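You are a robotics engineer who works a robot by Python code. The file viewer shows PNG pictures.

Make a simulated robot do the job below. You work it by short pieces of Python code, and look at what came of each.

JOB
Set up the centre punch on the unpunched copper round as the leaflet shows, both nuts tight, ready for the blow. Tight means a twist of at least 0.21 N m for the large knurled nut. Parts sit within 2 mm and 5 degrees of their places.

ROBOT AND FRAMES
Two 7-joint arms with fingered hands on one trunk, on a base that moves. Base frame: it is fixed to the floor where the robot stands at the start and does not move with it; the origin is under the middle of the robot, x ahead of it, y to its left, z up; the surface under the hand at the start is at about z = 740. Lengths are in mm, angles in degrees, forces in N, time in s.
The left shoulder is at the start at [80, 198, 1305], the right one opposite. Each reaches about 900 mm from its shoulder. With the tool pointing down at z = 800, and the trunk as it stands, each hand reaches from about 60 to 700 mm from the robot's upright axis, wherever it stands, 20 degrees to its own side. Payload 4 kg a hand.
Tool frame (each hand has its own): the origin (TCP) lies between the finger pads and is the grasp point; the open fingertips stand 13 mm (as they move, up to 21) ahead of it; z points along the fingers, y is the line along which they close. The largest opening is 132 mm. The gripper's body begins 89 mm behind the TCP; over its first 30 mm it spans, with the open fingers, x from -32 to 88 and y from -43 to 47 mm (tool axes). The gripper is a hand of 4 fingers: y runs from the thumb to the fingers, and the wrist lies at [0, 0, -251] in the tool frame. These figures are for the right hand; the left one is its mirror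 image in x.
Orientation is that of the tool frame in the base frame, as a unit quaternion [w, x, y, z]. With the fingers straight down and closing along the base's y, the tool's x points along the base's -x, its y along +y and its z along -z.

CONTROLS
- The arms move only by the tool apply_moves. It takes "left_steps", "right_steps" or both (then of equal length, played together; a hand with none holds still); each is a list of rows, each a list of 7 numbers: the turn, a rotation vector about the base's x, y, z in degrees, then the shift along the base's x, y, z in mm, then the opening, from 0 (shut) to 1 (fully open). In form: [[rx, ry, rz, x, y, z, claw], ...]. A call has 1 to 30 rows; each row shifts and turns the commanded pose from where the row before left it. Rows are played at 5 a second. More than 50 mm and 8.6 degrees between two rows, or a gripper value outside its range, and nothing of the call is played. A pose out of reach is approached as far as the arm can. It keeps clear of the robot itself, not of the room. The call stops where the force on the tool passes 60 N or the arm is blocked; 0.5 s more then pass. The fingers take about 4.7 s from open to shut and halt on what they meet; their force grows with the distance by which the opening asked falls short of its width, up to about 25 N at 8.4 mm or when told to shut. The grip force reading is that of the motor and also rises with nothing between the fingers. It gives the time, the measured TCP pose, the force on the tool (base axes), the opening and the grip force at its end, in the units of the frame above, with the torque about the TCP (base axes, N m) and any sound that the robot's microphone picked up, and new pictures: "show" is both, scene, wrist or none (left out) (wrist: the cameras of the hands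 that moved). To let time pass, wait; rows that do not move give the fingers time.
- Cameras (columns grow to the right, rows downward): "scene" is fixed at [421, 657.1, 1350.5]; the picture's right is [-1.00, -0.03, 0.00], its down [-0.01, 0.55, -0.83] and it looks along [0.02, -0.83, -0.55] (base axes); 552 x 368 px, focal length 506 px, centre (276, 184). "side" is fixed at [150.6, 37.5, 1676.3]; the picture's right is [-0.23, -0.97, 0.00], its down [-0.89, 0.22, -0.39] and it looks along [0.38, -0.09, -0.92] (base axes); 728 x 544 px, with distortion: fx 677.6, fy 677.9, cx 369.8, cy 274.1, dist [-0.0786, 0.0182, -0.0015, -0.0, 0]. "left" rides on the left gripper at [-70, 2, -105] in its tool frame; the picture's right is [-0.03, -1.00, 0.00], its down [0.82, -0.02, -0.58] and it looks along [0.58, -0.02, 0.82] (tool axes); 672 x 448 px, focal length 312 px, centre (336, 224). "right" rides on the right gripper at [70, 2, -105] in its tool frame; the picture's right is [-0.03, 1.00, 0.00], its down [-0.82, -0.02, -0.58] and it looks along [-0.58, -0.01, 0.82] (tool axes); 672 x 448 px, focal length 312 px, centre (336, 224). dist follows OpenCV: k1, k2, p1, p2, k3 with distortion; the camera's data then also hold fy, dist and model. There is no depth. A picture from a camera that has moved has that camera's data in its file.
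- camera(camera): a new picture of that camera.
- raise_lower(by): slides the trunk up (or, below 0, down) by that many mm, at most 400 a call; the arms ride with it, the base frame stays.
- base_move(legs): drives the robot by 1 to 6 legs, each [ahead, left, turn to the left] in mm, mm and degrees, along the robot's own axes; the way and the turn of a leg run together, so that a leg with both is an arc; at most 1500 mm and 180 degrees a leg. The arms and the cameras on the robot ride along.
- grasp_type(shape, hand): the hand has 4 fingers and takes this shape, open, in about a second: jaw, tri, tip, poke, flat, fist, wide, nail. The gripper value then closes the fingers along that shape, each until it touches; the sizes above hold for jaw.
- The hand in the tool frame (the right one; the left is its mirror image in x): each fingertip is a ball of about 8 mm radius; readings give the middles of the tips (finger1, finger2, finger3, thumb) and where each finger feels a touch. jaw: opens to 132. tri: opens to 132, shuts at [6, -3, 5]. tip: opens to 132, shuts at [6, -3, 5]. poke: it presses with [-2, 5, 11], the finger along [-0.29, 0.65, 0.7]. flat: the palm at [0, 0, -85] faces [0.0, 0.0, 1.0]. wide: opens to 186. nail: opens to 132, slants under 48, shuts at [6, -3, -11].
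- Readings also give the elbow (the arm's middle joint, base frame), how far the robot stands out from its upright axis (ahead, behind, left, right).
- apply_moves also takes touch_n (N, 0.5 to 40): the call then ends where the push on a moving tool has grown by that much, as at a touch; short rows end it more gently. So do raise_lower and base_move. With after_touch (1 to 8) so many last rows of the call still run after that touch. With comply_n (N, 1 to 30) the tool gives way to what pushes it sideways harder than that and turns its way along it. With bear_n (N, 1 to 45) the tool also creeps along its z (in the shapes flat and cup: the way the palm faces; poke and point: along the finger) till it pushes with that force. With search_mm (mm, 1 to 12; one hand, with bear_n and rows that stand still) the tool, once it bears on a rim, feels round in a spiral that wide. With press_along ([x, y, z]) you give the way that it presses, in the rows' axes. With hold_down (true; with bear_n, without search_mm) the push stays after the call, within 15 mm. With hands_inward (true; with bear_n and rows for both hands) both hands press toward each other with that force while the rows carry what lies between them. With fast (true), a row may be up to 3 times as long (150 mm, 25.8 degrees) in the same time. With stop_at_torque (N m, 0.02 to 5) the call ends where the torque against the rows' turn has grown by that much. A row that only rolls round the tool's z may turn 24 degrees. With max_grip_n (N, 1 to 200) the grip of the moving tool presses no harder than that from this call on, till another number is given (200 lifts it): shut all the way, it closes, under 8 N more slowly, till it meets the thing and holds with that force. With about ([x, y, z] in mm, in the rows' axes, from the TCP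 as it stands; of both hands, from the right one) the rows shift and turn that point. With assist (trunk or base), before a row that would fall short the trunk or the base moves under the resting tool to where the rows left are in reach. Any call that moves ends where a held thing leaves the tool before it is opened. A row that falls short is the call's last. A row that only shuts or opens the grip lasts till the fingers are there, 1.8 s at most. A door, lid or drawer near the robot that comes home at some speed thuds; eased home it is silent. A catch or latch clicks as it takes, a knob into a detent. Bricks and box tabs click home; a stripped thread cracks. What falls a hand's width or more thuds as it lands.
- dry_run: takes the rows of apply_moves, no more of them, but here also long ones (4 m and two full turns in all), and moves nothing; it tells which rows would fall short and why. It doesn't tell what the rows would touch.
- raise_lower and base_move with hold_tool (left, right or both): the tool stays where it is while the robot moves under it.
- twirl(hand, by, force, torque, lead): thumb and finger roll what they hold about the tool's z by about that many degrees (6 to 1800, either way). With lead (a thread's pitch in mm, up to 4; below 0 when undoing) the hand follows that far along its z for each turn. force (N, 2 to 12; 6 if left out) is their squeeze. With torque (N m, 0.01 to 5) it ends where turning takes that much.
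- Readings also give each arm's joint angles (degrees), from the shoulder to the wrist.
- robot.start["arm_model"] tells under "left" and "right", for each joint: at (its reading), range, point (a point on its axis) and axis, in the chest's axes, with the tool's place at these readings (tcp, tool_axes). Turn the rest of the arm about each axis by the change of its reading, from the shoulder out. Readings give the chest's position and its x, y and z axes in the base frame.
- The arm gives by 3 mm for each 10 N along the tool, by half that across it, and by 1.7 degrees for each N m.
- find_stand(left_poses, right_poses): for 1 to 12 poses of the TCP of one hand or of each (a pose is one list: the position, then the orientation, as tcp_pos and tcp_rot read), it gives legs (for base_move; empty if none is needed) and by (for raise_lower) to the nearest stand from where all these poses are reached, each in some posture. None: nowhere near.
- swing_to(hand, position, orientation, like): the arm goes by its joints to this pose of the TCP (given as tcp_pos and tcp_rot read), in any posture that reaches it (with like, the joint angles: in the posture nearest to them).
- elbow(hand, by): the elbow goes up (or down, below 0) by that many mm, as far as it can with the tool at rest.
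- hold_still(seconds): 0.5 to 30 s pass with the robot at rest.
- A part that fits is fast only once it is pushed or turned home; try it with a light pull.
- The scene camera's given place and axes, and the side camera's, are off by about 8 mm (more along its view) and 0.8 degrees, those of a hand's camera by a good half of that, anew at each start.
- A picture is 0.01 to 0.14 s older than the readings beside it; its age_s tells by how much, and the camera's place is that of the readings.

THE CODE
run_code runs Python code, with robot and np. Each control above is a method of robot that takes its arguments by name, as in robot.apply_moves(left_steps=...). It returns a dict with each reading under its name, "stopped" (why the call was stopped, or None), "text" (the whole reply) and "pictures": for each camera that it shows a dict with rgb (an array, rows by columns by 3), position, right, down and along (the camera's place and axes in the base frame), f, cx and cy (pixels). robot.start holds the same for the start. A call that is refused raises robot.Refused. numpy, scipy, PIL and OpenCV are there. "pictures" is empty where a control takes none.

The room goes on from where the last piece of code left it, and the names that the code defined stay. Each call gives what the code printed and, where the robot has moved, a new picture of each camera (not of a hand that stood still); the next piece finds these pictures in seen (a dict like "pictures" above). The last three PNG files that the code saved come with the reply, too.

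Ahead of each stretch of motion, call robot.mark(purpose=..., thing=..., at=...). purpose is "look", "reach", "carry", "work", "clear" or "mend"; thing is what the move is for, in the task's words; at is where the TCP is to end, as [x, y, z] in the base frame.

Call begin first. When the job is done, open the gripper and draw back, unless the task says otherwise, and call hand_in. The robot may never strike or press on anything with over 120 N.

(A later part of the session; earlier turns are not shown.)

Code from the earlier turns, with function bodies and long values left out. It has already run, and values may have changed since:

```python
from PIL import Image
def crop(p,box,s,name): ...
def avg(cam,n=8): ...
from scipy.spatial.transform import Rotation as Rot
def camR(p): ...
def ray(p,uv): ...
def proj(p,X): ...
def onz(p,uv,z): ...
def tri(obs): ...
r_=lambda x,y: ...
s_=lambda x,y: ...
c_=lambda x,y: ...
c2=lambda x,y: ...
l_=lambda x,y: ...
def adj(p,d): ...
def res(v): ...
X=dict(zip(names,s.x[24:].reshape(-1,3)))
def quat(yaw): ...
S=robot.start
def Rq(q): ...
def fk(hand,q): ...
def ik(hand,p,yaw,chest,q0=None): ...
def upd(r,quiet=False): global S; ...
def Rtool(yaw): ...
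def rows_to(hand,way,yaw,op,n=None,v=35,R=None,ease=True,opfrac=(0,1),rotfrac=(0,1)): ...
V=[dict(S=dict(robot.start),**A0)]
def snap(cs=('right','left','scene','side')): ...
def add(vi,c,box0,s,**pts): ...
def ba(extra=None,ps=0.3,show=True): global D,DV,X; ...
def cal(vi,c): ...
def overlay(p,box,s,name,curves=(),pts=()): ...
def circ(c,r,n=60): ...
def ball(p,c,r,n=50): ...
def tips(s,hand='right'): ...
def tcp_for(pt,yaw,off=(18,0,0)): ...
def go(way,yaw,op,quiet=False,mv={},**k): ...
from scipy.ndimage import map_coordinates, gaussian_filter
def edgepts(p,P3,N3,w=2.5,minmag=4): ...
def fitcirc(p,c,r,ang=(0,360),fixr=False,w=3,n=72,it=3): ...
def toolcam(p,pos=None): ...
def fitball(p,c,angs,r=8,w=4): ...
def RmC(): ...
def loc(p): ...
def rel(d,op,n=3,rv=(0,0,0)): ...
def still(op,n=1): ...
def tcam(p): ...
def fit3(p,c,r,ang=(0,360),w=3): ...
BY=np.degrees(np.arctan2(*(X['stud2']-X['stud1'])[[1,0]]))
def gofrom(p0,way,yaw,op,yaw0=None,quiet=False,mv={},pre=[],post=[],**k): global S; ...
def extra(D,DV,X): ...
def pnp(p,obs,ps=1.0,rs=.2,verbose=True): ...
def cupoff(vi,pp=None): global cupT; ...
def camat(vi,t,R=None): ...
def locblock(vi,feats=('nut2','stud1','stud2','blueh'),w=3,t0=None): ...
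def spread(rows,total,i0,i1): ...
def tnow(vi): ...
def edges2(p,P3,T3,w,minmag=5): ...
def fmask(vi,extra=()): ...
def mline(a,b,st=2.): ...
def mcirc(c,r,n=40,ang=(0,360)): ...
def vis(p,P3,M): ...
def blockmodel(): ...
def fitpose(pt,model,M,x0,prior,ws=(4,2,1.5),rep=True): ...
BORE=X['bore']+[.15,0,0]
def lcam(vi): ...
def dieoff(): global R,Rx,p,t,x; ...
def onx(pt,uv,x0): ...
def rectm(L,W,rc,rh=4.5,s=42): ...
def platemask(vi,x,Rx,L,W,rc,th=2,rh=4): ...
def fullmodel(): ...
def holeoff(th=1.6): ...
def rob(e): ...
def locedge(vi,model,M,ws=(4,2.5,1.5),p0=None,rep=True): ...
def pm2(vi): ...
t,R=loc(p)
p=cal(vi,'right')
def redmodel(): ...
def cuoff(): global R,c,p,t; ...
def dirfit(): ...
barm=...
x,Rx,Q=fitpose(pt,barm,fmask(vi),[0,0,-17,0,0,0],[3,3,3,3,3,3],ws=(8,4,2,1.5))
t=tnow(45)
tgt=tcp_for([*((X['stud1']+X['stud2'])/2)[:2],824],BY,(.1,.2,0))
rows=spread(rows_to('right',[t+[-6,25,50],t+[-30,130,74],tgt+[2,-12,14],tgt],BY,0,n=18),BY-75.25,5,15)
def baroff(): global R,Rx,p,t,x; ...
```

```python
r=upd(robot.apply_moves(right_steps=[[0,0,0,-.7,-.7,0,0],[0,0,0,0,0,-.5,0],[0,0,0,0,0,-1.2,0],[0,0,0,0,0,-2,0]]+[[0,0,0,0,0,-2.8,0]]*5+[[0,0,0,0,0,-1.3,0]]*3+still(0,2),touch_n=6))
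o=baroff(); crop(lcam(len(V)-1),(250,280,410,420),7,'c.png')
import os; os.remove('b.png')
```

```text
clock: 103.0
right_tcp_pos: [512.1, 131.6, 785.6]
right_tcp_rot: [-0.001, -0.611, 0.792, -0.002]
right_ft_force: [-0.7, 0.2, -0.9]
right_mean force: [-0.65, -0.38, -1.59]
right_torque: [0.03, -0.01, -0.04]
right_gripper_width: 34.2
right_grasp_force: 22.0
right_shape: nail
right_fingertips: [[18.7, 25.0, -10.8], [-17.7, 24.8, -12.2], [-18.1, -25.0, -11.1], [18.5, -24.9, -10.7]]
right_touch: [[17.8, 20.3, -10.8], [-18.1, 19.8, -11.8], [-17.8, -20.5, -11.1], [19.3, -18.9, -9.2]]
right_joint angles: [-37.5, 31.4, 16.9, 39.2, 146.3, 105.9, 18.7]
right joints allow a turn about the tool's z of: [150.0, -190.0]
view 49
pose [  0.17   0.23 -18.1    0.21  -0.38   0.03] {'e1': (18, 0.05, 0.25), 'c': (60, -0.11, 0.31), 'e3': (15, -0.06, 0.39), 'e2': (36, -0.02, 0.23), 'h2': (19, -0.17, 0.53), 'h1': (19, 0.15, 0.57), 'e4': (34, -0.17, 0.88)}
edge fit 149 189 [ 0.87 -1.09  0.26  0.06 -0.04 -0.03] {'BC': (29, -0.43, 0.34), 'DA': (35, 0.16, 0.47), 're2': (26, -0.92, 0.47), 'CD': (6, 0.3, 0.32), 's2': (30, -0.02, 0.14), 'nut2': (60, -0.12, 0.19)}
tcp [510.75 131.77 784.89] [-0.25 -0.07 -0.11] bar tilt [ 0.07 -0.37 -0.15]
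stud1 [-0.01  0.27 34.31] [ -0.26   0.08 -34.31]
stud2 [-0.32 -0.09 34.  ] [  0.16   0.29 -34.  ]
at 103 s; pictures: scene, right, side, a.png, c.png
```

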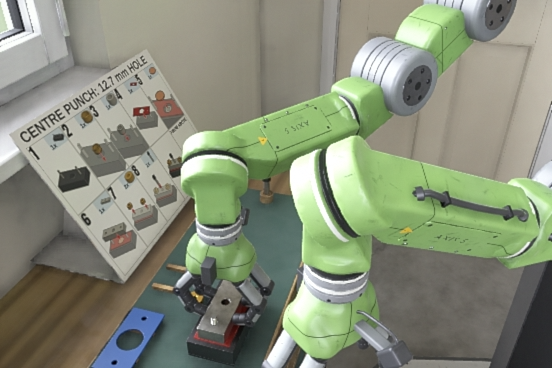

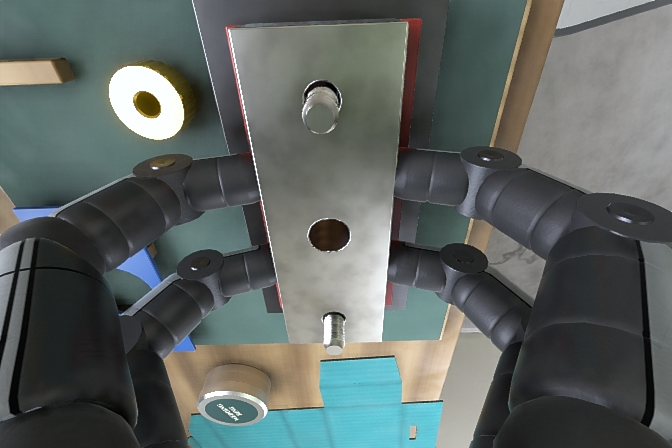

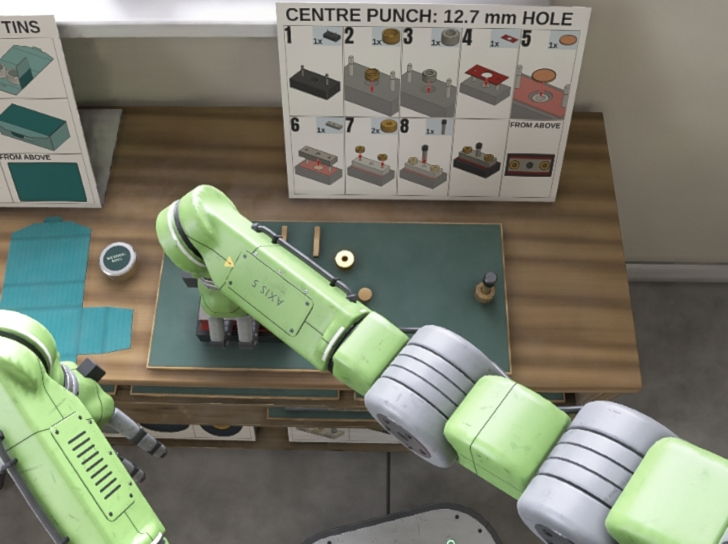

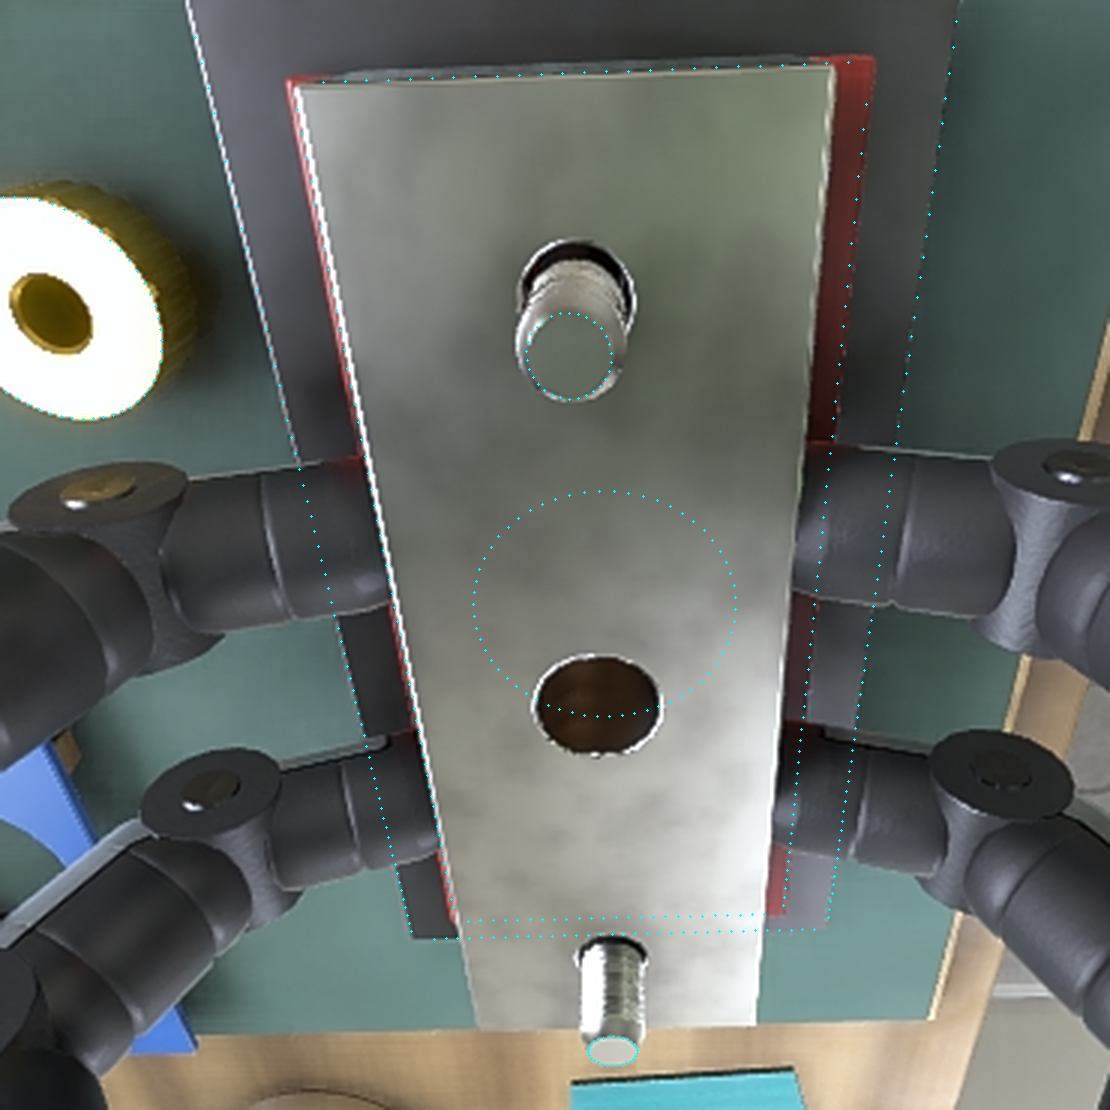

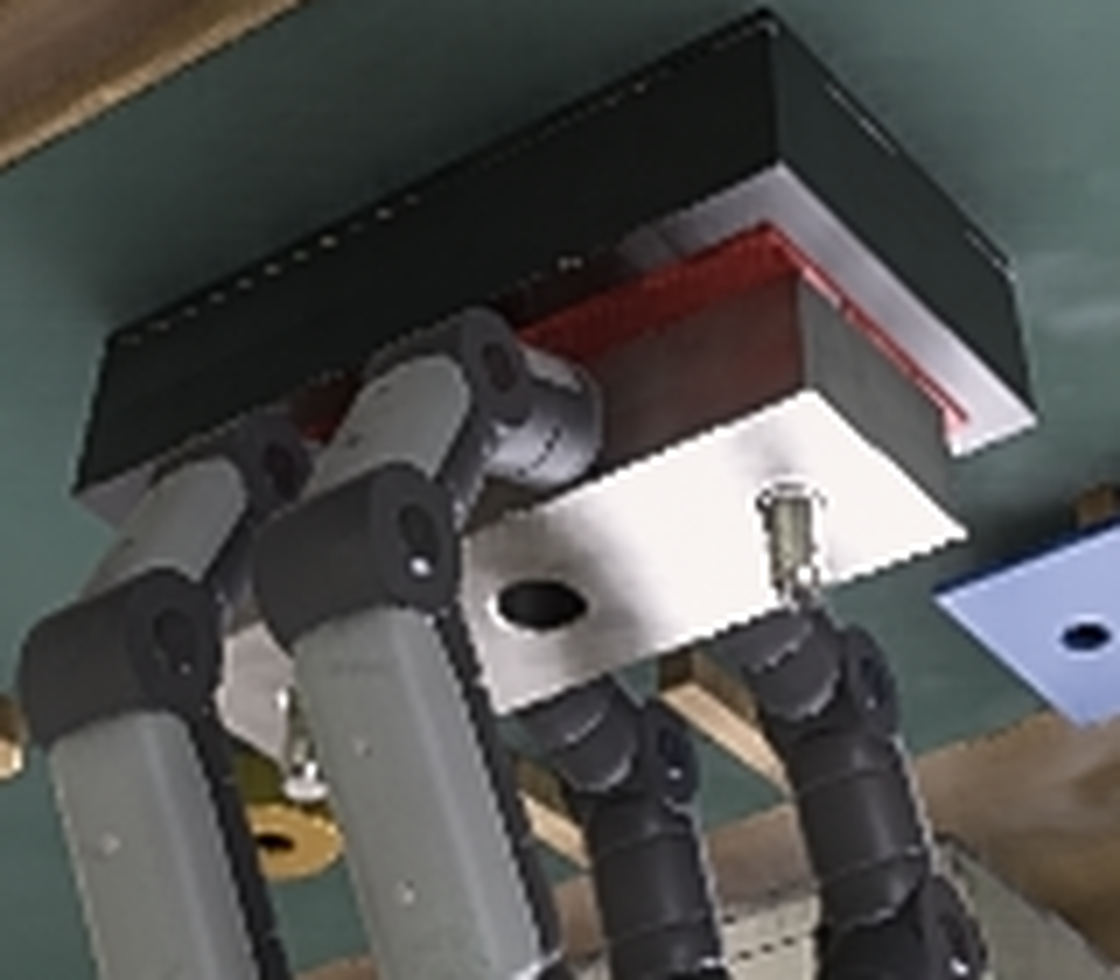

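```python
BART=t+R.apply(x[:3]); BARY=BY+np.degrees((R*Rx*Rtool(BY).inv()).as_rotvec())[2]; print('bar top',BART,BARY); t49=t.copy()
p47=camat(47,[510.39,132.32,820.66])
st2=np.array([onz(p47,u,757.3) for u in[(3,54),(109,47.5),(114,66),(12,70)]]); print(st2)
overlay(p47,(0,30,150,90),8,'a.png',[],st2)
def box(c,yaw,h): return (np.array(c,float),Rot.from_euler('z',yaw,degrees=True),np.array(h,float))
OB=dict(block=box([*BORE[:2],765],BY,[65,35,15.5]),bar=box([*BORE[:2],793],BY,[58,20,10]),st1=box([*((X['stick1a']+X['stick1b'])/2)[:2],753.8],BY-90,[25,4,3.5]),st2=box([*st2.mean(0)[:2],753.8],BY-90,[25,4,3.5]),stand=box([*X['cu'][:2],753.7],0,[9,9,3.5]))
def clear(pt3,yaw,ybs,names=OB):
    P=[];Rr=[]
    for sx,yb in ybs:
        for sy in(1,-1):
            a=np.array([18*sx,sy*yb,-10.5]);b=np.array([18*sx,sy*(yb+21.5),-17.5]);c=np.array([18*sx,sy*60,-47])
            for u in np.linspace(0,1,8): P+=[a+(b-a)*u,b+(c-b)*u]; Rr+=[8.5,9.5 if u>0 else 8.5]
    W=Rtool(yaw).apply(np.array(P)-[18.3,0,-10.5])+pt3; o={}
    for k in names:
        c,Rb,h=OB[k]; o[k]=round(float((np.linalg.norm(np.clip(abs(Rb.inv().apply(W-c))-h,0,None),axis=1)-Rr).min()),1)
    return o
for k in('nut1','nut2'):
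    for yaw in range(-70,150,10): print(k,yaw,clear(X[k]-[0,0,.8],yaw,[(1,24.5),(-1,24.5)]),'shut',min(clear(X[k]-[0,0,.8],yaw,[(-1,y) for y in(6,12,18)]).values()))
p23=locedge(23,blockmodel(),fmask(23),rep=False)
zs=np.arange(798,819,.05); ims=[]
for p_,k in((cal(2,'right'),'stud1'),(p23,'stud2'),(p23,'stud1'),(cal(5,'right'),'stud2')):
    dv=p_['position']-X[k]; a0=np.arctan2(dv[1],dv[0]); aa=a0+np.linspace(-1.2,1.2,160)
    G=np.array([[X[k][0]+3.9*np.cos(a),X[k][1]+3.9*np.sin(a),z] for z in zs[::-1] for a in aa]); u=proj(p_,G)-.5
    ims.append(np.stack([map_coordinates(p_['rgb'][...,c].astype(float),[u[:,1],u[:,0]],order=3) for c in range(3)],1).reshape(len(zs),160,3))
Image.fromarray(np.clip(np.hstack(ims),0,255).astype(np.uint8)).resize((1280,840)).save('b.png')
```

```text
bar top [510.46 131.75 802.99] 75.2326108271581
[[642.35  48.2  757.3 ]
 [593.96  59.75 757.3 ]
 [596.88  66.79 757.3 ]
 [644.07  54.64 757.3 ]]
nut1 -70 {'block': 87.9, 'bar': 103.3, 'st1': 8.6, 'st2': 55.3, 'stand': 4.3} shut 26.9
nut1 -60 {'block': 87.0, 'bar': 105.5, 'st1': 4.1, 'st2': 48.9, 'stand': 6.7} shut 29.1
nut1 -50 {'block': 82.7, 'bar': 101.2, 'st1': 1.8, 'st2': 43.5, 'stand': 11.0} shut 20.3
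nut1 -40 {'block': 75.9, 'bar': 92.8, 'st1': 0.4, 'st2': 39.4, 'stand': 17.6} shut 12.7
nut1 -30 {'block': 67.3, 'bar': 83.5, 'st1': -0.4, 'st2': 36.5, 'stand': 25.1} shut 6.6
nut1 -20 {'block': 57.9, 'bar': 73.1, 'st1': -0.7, 'st2': 35.1, 'stand': 32.1} shut 2.2
nut1 -10 {'block': 48.6, 'bar': 63.0, 'st1': -1.7, 'st2': 32.3, 'stand': 38.1} shut 0.3
nut1 0 {'block': 39.9, 'bar': 53.8, 'st1': -3.4, 'st2': 28.0, 'stand': 42.9} shut -1.4
nut1 10 {'block': 33.0, 'bar': 46.3, 'st1': -4.7, 'st2': 25.1, 'stand': 47.2} shut -2.8
nut1 20 {'block': 29.1, 'bar': 41.4, 'st1': -5.5, 'st2': 24.0, 'stand': 44.0} shut -4.1
nut1 30 {'block': 29.5, 'bar': 40.3, 'st1': -5.5, 'st2': 26.7, 'stand': 39.8} shut -5.2
nut1 40 {'block': 26.8, 'bar': 39.4, 'st1': -3.7, 'st2': 33.1, 'stand': 35.5} shut -5.5
nut1 50 {'block': 20.5, 'bar': 32.3, 'st1': 3.3, 'st2': 39.4, 'stand': 30.4} shut -5.0
nut1 60 {'block': 19.8, 'bar': 30.1, 'st1': 3.2, 'st2': 44.1, 'stand': 24.3} shut -4.0
nut1 70 {'block': 24.7, 'bar': 33.6, 'st1': -1.8, 'st2': 48.1, 'stand': 17.5} shut -3.3
nut1 80 {'block': 32.8, 'bar': 41.5, 'st1': -5.1, 'st2': 42.7, 'stand': 10.6} shut -4.8
nut1 90 {'block': 41.7, 'bar': 51.4, 'st1': -5.5, 'st2': 35.9, 'stand': 4.9} shut -5.5
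nut1 100 {'block': 47.1, 'bar': 61.1, 'st1': -5.5, 'st2': 30.4, 'stand': 3.1} shut -4.5
nut1 110 {'block': 52.4, 'bar': 68.0, 'st1': -3.7, 'st2': 26.6, 'stand': 4.2} shut -1.8
nut1 120 {'block': 51.0, 'bar': 70.8, 'st1': 0.4, 'st2': 24.4, 'stand': 6.4} shut 1.9
nut1 130 {'block': 46.1, 'bar': 65.7, 'st1': 1.6, 'st2': 24.6, 'stand': 2.8} shut 5.2
nut1 140 {'block': 39.5, 'bar': 56.6, 'st1': 0.3, 'st2': 29.1, 'stand': -1.1} shut 0.9
nut2 -70 {'block': -9.5, 'bar': -2.2, 'st1': 24.7, 'st2': -5.5, 'stand': 60.3} shut -3.9
nut2 -60 {'block': -7.5, 'bar': 7.2, 'st1': 18.5, 'st2': -5.5, 'stand': 58.5} shut -5.5
nut2 -50 {'block': -0.0, 'bar': 16.3, 'st1': 14.0, 'st2': -1.2, 'stand': 59.9} shut -5.5
nut2 -40 {'block': 8.0, 'bar': 25.2, 'st1': 9.1, 'st2': 6.1, 'stand': 64.4} shut -5.5
nut2 -30 {'block': 15.6, 'bar': 33.6, 'st1': 4.6, 'st2': 9.4, 'stand': 68.9} shut -5.5
nut2 -20 {'block': 22.1, 'bar': 41.6, 'st1': 4.9, 'st2': 4.0, 'stand': 68.9} shut -5.5
nut2 -10 {'block': 20.1, 'bar': 34.4, 'st1': 9.7, 'st2': -2.0, 'stand': 71.6} shut -5.5
nut2 0 {'block': 10.9, 'bar': 24.1, 'st1': 15.8, 'st2': -5.5, 'stand': 76.7} shut -5.5
nut2 10 {'block': 2.3, 'bar': 14.2, 'st1': 13.2, 'st2': -5.5, 'stand': 83.3} shut -3.5
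nut2 20 {'block': -5.4, 'bar': 5.1, 'st1': 14.2, 'st2': -2.6, 'stand': 91.0} shut -0.8
nut2 30 {'block': -9.5, 'bar': -3.0, 'st1': 18.6, 'st2': 0.8, 'stand': 98.9} shut 2.7
nut2 40 {'block': -9.5, 'bar': -9.5, 'st1': 24.3, 'st2': -0.9, 'stand': 107.1} shut 3.5
nut2 50 {'block': -9.5, 'bar': -9.5, 'st1': 30.9, 'st2': -2.8, 'stand': 114.9} shut -5.0
nut2 60 {'block': -9.5, 'bar': -9.5, 'st1': 38.4, 'st2': -3.4, 'stand': 119.4} shut -9.5
nut2 70 {'block': -9.5, 'bar': -9.5, 'st1': 46.3, 'st2': -1.4, 'stand': 119.7} shut -9.5
nut2 80 {'block': -9.5, 'bar': -9.5, 'st1': 52.3, 'st2': 2.9, 'stand': 115.3} shut -9.5
nut2 90 {'block': -9.5, 'bar': -9.5, 'st1': 56.6, 'st2': 7.5, 'stand': 107.7} shut -9.5
nut2 100 {'block': -9.5, 'bar': -9.5, 'st1': 60.7, 'st2': 11.8, 'stand': 99.5} shut -9.5
nut2 110 {'block': -9.5, 'bar': -9.5, 'st1': 58.9, 'st2': 16.0, 'stand': 91.5} shut -9.5
nut2 120 {'block': -9.5, 'bar': -9.5, 'st1': 54.7, 'st2': 20.1, 'stand': 83.8} shut -9.5
nut2 130 {'block': -9.5, 'bar': -9.5, 'st1': 50.3, 'st2': 24.1, 'stand': 77.0} shut -9.5
nut2 140 {'block': -9.5, 'bar': -2.3, 'st1': 44.6, 'st2': 27.8, 'stand': 71.8} shut -9.5
at 103 s; pictures: a.png, b.png
```

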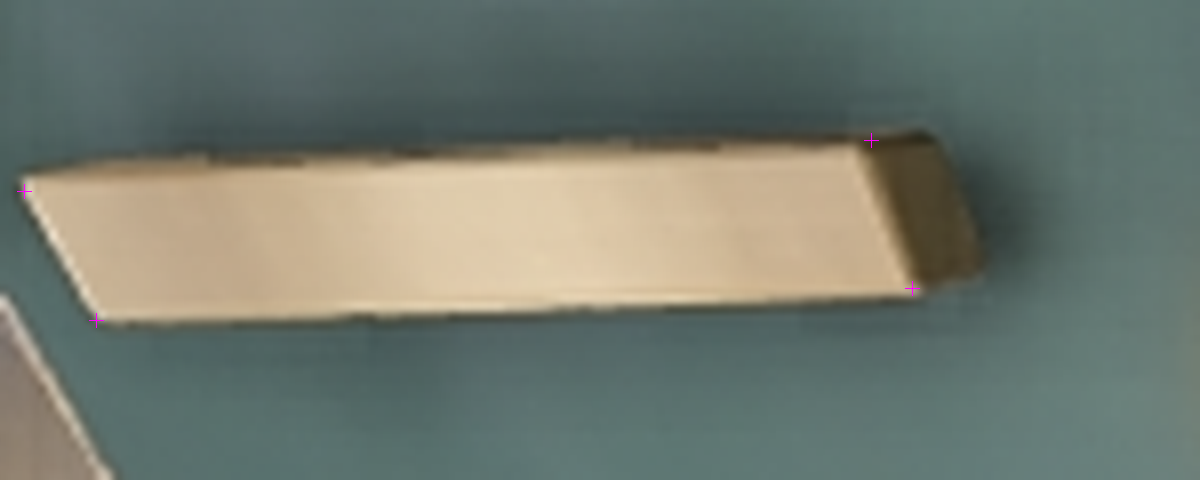

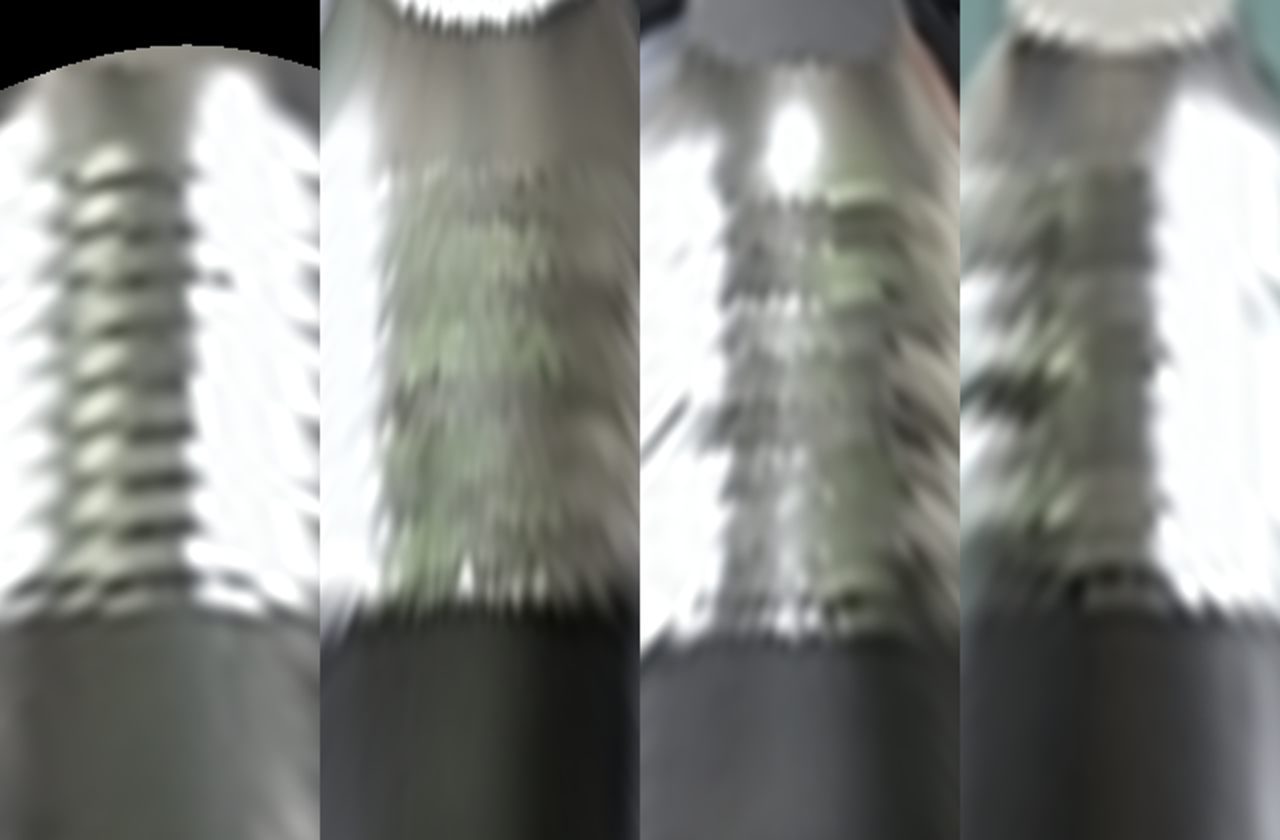

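```python
t=t49; robot.mark(purpose='clear',thing='steel guide bar',at=t.tolist())
upd(robot.apply_moves(right_steps=still(47,1)),True)
YN=127
tgt=tcp_for([*X['nut1'][:2],764],YN,(18.3,0,0))
S['right_tcp_pos']=list(t-[0,0,.7])
rows=spread(rows_to('right',[t+[0,0,52],tgt+[-14,40,68],tgt+[0,2,22],tgt],YN,34,n=16),YN-BY+.1,5,15)
for r_0 in rows[:4]: r_0[6]=47/132
print(np.cumsum(np.array(rows),0)[:,2:6]+[BY,*t])
robot.mark(purpose='reach',thing='first knurled nut',at=tgt.tolist())
dr=robot.dry_run(right_steps=rows)['text']; print(dr)
if dr.startswith('every'):
    upd(robot.apply_moves(right_steps=rows+still(34,1)))
    v=snap(); vi=len(V)-1; pt=tcam(v['right'])
    c=fit3(pt,[18.3,0,3],13.5,w=7); print(c,tnow(vi)); c=c[0]
    overlay(pt,(255,80,395,215),7,'a.png',[circ(c,13.5),circ(c+[0,0,11],13.5),circ(c,5),circ(c+[0,0,1],4)])
    crop(lcam(vi),(250,280,410,420),7,'c.png')
```

```text
[[ 75.38 510.75 131.77 787.48]
 [ 75.38 510.75 131.77 794.78]
 [ 75.38 510.75 131.77 806.14]
 [ 75.38 510.92 131.18 820.8 ]
 [ 75.38 513.88 121.15 834.11]
 [ 77.53 519.25 102.94 836.23]
 [ 81.84 525.12  83.01 835.29]
 [ 88.31 531.19  62.44 834.31]
 [ 94.77 537.29  42.09 831.7 ]
 [101.24 543.08  24.06 823.33]
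 [107.7  547.93  10.17 810.74]
 [114.17 551.91  -0.63 797.66]
 [120.63 554.67  -8.41 785.58]
 [124.94 555.24 -10.79 774.55]
 [127.1  555.24 -11.45 767.27]
 [127.1  555.24 -11.69 764.7 ]]
every row is in reach
right fingertips at the last pose, as now bent (base frame): [[541.0, -46.0, 775.0], [519.0, -17.0, 774.0], [571.0, 21.0, 773.0], [592.0, -8.0, 775.0]]
clock: 108.6
right_tcp_pos: [555.2, -11.7, 763.0]
right_tcp_rot: [0.002, 0.895, -0.446, 0.004]
right_ft_force: [-0.5, -0.3, -0.8]
right_torque: [0.0, -0.02, 0.02]
right_gripper_width: 33.5
right_grasp_force: 0.0
right_shape: nail
right_fingertips: [[17.6, 25.3, -11.1], [-17.9, 24.4, -11.1], [-17.8, -25.4, -10.3], [17.9, -27.1, -10.3]]
right_joint angles: [-21.5, 20.3, 26.4, 40.0, 146.6, 104.6, -48.5]
right joints allow a turn about the tool's z of: [220.0, -130.0]
view 50
(array([18.7 , -0.17,  1.15]), np.float64(0.12), 72) [554.68 -12.   762.88]
at 109 s; pictures: scene, right, side, a.png, c.png
```

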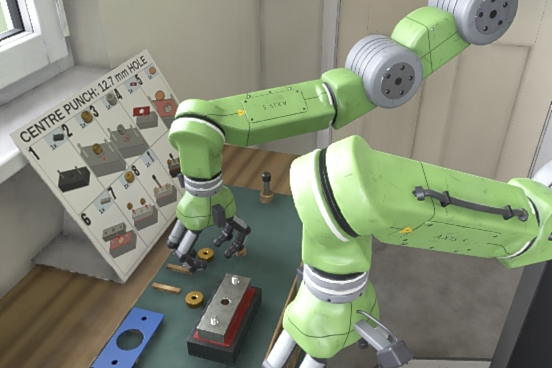

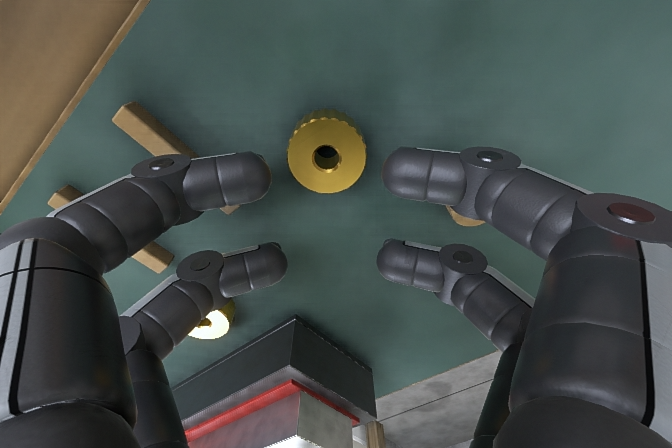

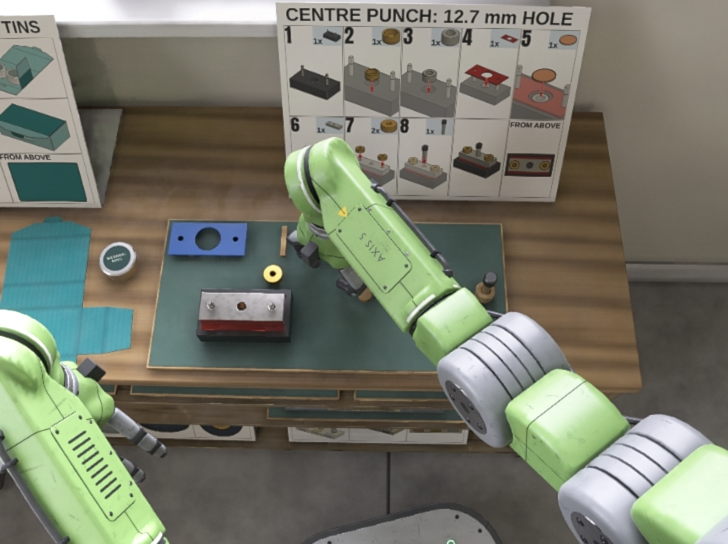

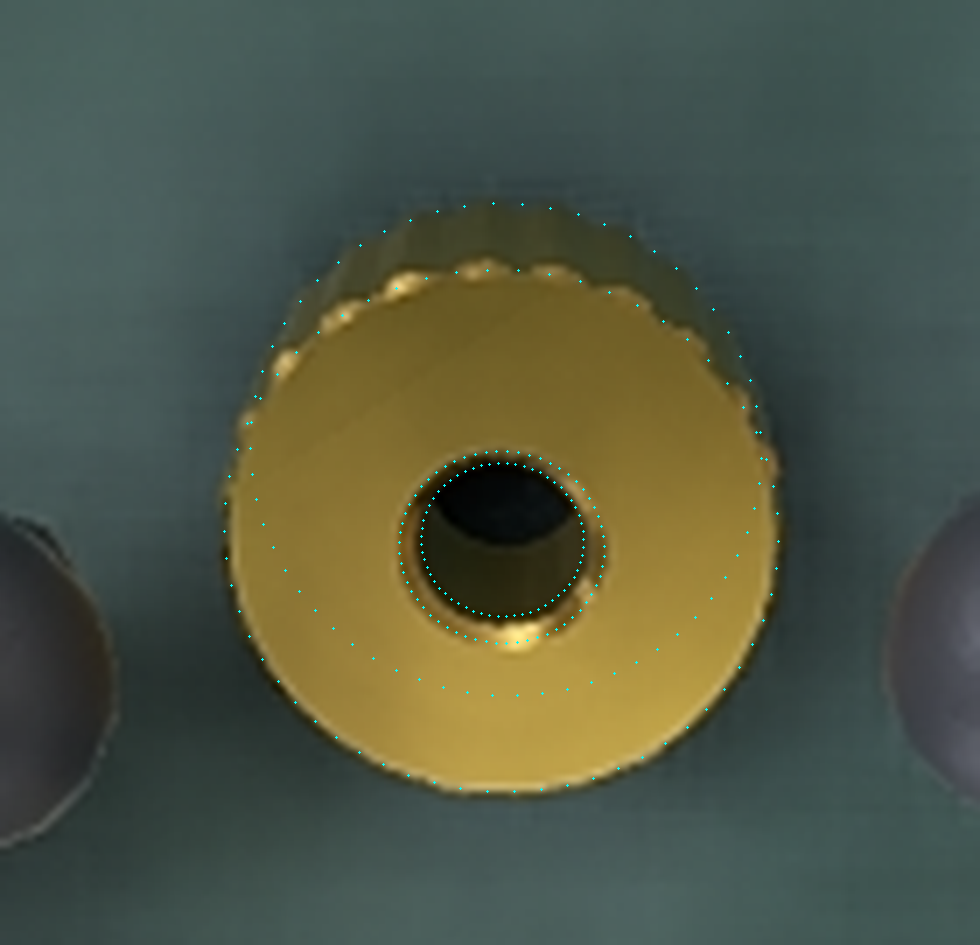

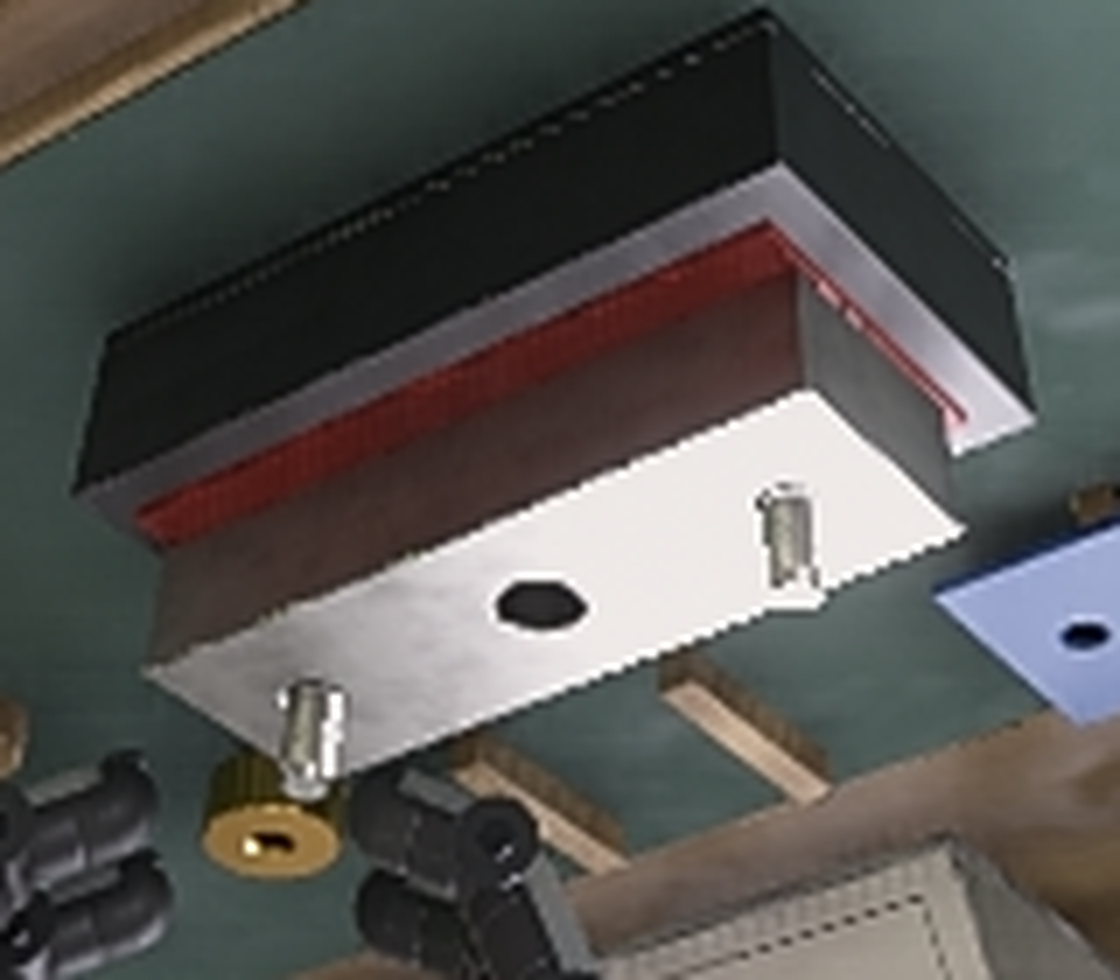

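```python
d=Rtool(YN).apply([.4,-.15,13.2]); t=tnow(50)+d
robot.mark(purpose='reach',thing='first knurled nut',at=t.tolist())
r=upd(robot.apply_moves(right_steps=rel(d,34,3)+still(34,1)+still(0,2),max_grip_n=7))
v=snap(('right',)); pt=tcam(v['right']); c=fit3(pt,[18.3,0,-12],13.5,[(-65,65),(115,245)],w=6)[0]; print(c)
tgt=tcp_for([*X['stud1'][:2],820],YN,(18.3,0,0))
if r['right_grasp_force']>4 and r['right_touch'][0] is not None and r['right_touch'][3] is not None and abs(c[0]-18.3)<2 and c[2]<-10.8:
    robot.mark(purpose='carry',thing='first knurled nut',at=tgt.tolist())
    r=upd(robot.apply_moves(right_steps=rel([0,0,12],0,3))); t=t+[0,0,12]
    v=snap(('right',)); pt=tcam(v['right']); c=fit3(pt,c,13.5,[(-65,65),(115,245)],w=6)[0]; print(c)
overlay(pt,(255,90,395,225),7,'a.png',[circ(c,13.5),circ(c+[0,0,11],13.5),circ(c,5),circ(c+[0,0,10.3],4.3)])
```

```text
clock: 111.8
right_tcp_pos: [555.1, -12.5, 750.1]
right_tcp_rot: [0.002, 0.895, -0.446, 0.004]
right_ft_force: [-0.2, 0.3, -0.4]
right_mean force: [-0.01, 0.38, 0.12]
right_torque: [-0.01, 0.03, -0.01]
right_gripper_width: 10.5
right_grasp_force: 6.6
right_shape: nail
right_fingertips: [[17.9, 19.2, -11.0], [-17.9, 6.5, -10.5], [-17.9, -5.4, -10.9], [18.8, -18.9, -10.6]]
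right_touch: [[19.1, 13.9, -10.8], -, -, [17.9, -13.4, -10.3]]
right_joint angles: [-21.5, 21.7, 24.0, 38.9, 148.0, 101.6, -47.1]
right joints allow a turn about the tool's z of: [220.0, -130.0]
view 51
[ 19.14   0.77 -12.7 ]
clock: 112.7
right_tcp_pos: [554.8, -13.6, 763.8]
right_tcp_rot: [0.002, 0.895, -0.446, 0.004]
right_ft_force: [0.1, -0.1, -0.7]
right_torque: [0.0, -0.03, 0.03]
right_gripper_width: 9.4
right_grasp_force: 7.0
right_shape: nail
right_fingertips: [[17.9, 19.2, -11.0], [-17.9, 6.5, -10.5], [-17.9, -5.4, -10.9], [17.9, -18.2, -9.7]]
right_touch: [[19.1, 14.4, -9.9], -, -, [17.5, -13.9, -9.9]]
right_joint angles: [-21.5, 20.4, 26.2, 40.1, 146.7, 104.4, -48.4]
right joints allow a turn about the tool's z of: [220.0, -130.0]
view 52
[ 19.08   1.06 -12.06]
at 113 s; pictures: scene, right, side, a.png
```

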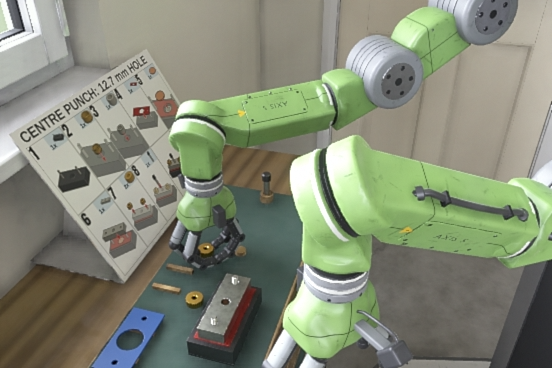

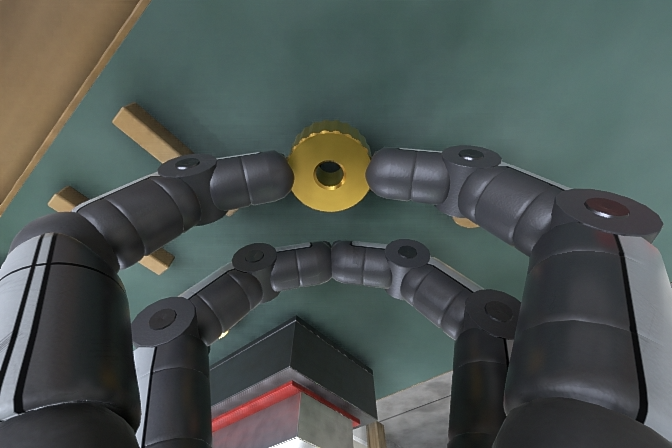

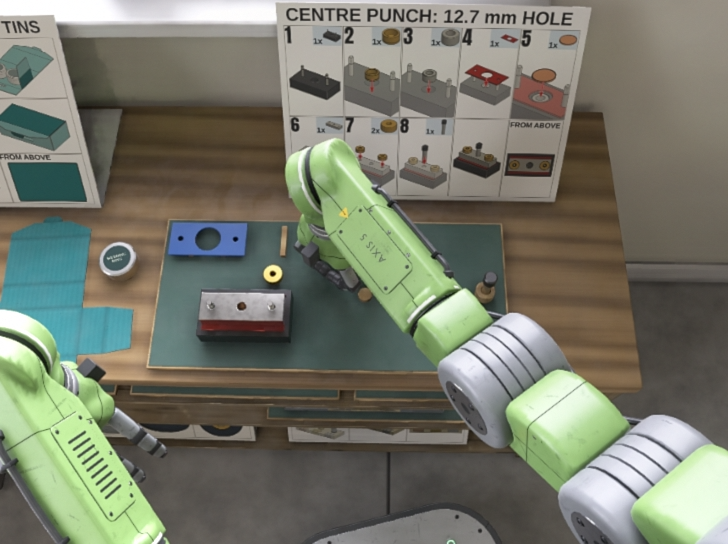

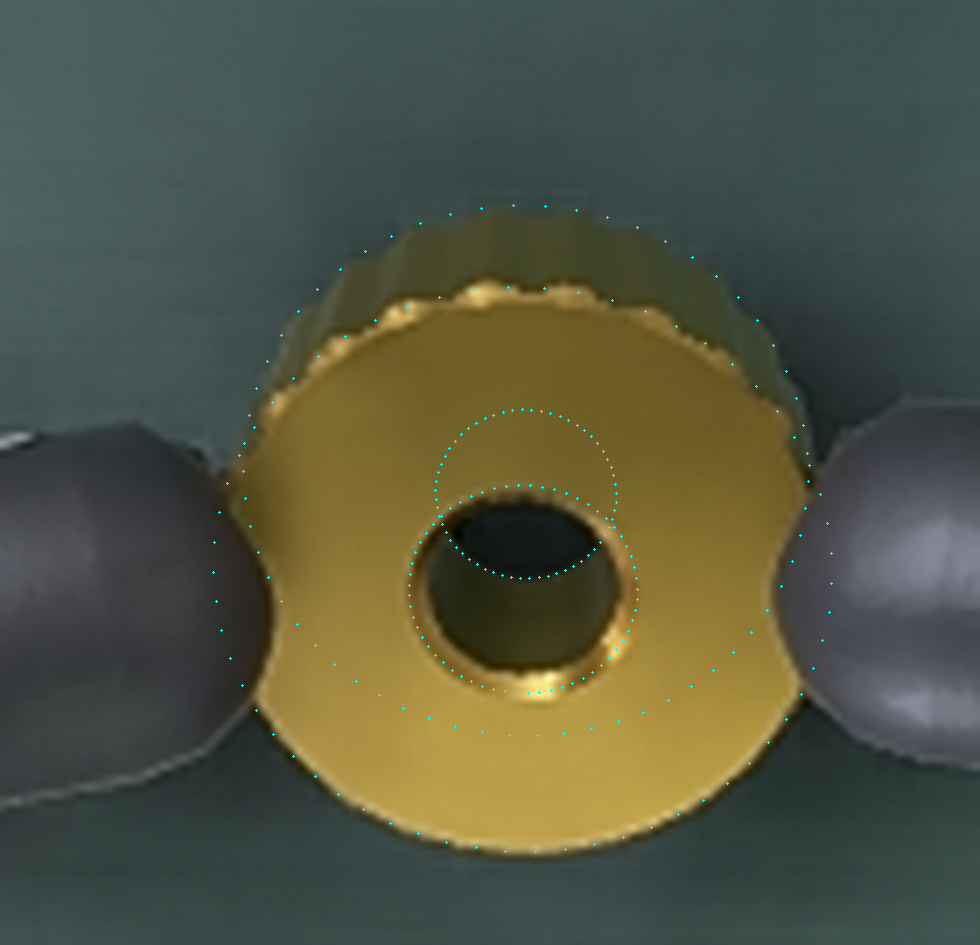

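```python
import inspect
tgt=tcp_for([*X['stud1'][:2],820],YN,(19.08,1.0,0)); print(tgt)
robot.mark(purpose='carry',thing='first knurled nut',at=[float(tgt[0]),float(tgt[1]),813.])
S['right_tcp_pos']=list(t)
rows=rows_to('right',[[t[0]-3,t[1]+8,835],[tgt[0],tgt[1],838],tgt+[-.5,0,0]],YN,0,n=14)
r=upd(robot.apply_moves(right_steps=rows,max_grip_n=7)); v=snap()
```

```text
[489.19 107.26 820.  ]
clock: 116.0
right_tcp_pos: [489.8, 107.9, 822.3]
right_tcp_rot: [-0.003, 0.895, -0.445, -0.002]
right_ft_force: [0.0, -0.2, -0.7]
right_torque: [0.03, 0.02, 0.0]
right_gripper_width: 9.3
right_grasp_force: 6.8
right_shape: nail
right_fingertips: [[17.9, 19.2, -11.0], [-17.9, 6.5, -10.5], [-17.9, -5.4, -10.9], [17.9, -18.2, -9.7]]
right_touch: [[19.3, 14.6, -10.3], -, -, [17.6, -13.5, -9.9]]
right_joint angles: [-36.5, 16.4, 34.3, 45.7, 140.4, 118.3, -40.5]
right joints allow a turn about the tool's z of: [210.0, -140.0]
view 53
at 116 s; pictures: scene, right, side
```

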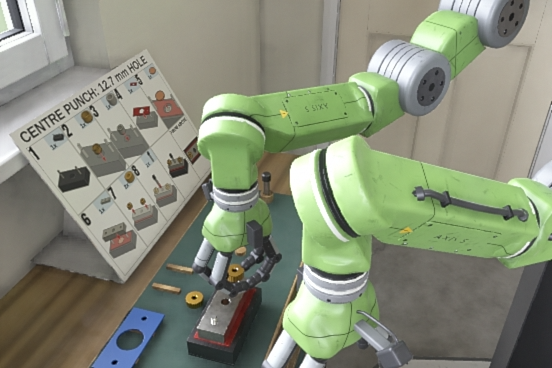

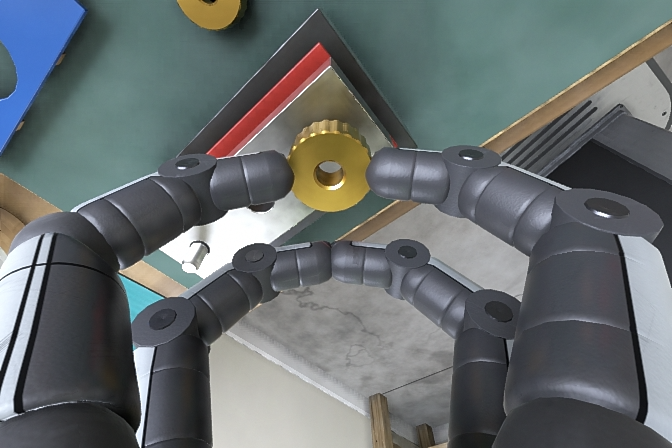

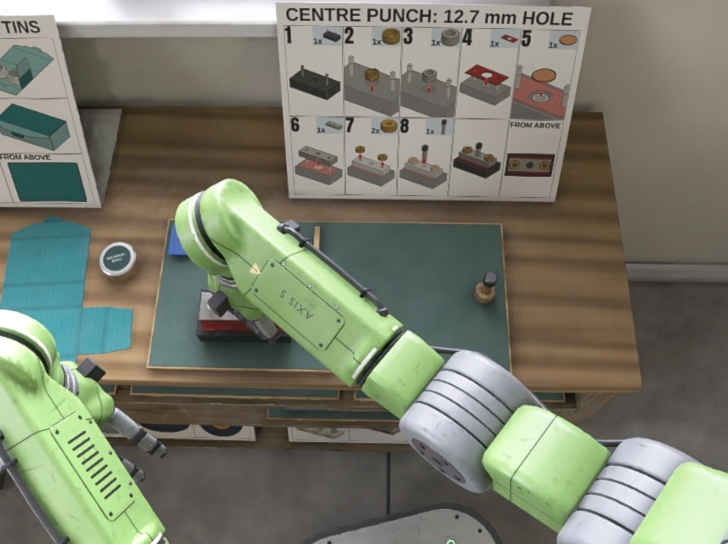

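```python
vi=53
pt=tcam(V[vi]['right']); c,e,n=fit3(pt,c,13.5,[(-65,65),(115,245)],2); print(c,e,n)
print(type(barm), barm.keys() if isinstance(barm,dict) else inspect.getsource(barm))
print(blockmodel().keys(), redmodel().keys())
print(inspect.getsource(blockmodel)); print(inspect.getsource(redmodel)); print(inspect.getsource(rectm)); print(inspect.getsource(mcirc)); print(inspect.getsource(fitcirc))
```

```text
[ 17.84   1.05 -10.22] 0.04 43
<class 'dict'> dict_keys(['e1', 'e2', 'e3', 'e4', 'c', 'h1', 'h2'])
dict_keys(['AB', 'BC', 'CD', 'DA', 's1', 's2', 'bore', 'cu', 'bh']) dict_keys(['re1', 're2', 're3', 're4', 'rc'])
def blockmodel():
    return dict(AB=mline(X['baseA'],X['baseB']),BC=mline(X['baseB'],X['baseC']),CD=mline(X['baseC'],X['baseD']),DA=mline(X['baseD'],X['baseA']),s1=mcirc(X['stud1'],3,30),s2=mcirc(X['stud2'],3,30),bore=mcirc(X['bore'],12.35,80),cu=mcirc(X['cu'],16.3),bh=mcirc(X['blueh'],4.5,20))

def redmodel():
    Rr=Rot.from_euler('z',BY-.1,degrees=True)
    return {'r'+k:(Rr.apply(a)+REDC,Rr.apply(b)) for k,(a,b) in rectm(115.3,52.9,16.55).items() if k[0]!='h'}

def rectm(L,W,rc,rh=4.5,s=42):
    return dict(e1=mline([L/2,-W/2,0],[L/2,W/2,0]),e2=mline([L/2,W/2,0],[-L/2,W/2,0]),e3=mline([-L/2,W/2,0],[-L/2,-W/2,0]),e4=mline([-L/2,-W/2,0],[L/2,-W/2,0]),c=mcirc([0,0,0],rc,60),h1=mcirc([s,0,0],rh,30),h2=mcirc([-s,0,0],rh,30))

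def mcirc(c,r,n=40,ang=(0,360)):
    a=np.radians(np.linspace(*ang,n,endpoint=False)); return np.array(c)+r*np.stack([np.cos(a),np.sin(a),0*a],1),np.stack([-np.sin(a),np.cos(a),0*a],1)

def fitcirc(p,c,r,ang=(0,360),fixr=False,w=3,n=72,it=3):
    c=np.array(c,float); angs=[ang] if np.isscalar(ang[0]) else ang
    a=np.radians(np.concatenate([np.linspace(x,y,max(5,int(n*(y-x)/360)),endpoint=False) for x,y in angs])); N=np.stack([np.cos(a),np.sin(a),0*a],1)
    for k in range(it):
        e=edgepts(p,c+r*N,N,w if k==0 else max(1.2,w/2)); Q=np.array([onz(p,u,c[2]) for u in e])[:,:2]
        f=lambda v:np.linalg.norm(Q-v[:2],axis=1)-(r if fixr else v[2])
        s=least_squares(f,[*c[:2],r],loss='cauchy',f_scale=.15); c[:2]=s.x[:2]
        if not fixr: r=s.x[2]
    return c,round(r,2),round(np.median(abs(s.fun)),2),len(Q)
at 116 s; pictures: none, as the robot has not moved
```

```python
def barmodel():
    Rr=Rot.from_euler('z',BARY,degrees=True)
    return {'b'+k:(Rr.apply(a)+BART,Rr.apply(b)) for k,(a,b) in barm.items() if k[0]!='h'}
def nowmodel(nut2=True):
    m=fullmodel(); del m['cu']
    if not nut2: del m['nut2']
    m.update(barmodel()); return m
m=nowmodel(); del m['s1']
M=fmask(vi,[(c+[0,0,5],17)])
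p=locedge(vi,m,M); t,R=loc(p); print(t,R.apply([0,0,1]))
print('nut top',t+R.apply(c),'stud',X['stud1'])
overlay(p,(150,0,450,290),3.5,'a.png',[v[0] for v in m.values()]+[circ(X['stud1'],3)])
overlay(pt,(270,105,390,225),8,'b.png',[circ(c,13.5),circ(c,5),circ(c+[0,0,11],4.3),circ(c+[0,0,11],13.5)])
crop(V[vi]['left'],(250,280,410,420),6,'c.png')
```

```text
edge fit 159 224 [-0.89  1.09 -0.14 -0.05 -0.01 -0.05] {'BC': (16, -0.46, 0.57), 'be3': (16, 0.09, 0.21), 'AB': (33, 0.27, 0.23), 'DA': (42, -0.17, 0.14), 'be4': (22, 0.35, 0.69), 'be2': (13, 0.84, 0.2), 'bc': (9, 0.98, 0.11), 'be1': (5, -0.51, 0.13), 'CD': (3, -0.48, 0.82), 's2': (30, -0.33, 0.39), 'nut2': (23, -0.27, 0.63)}
[489.68 107.84 820.09] [-0.    0.01 -1.  ]
nut top [499.66  92.91 830.16] stud [499.88  91.42 817.19]
at 116 s; pictures: a.png, b.png, c.png
```

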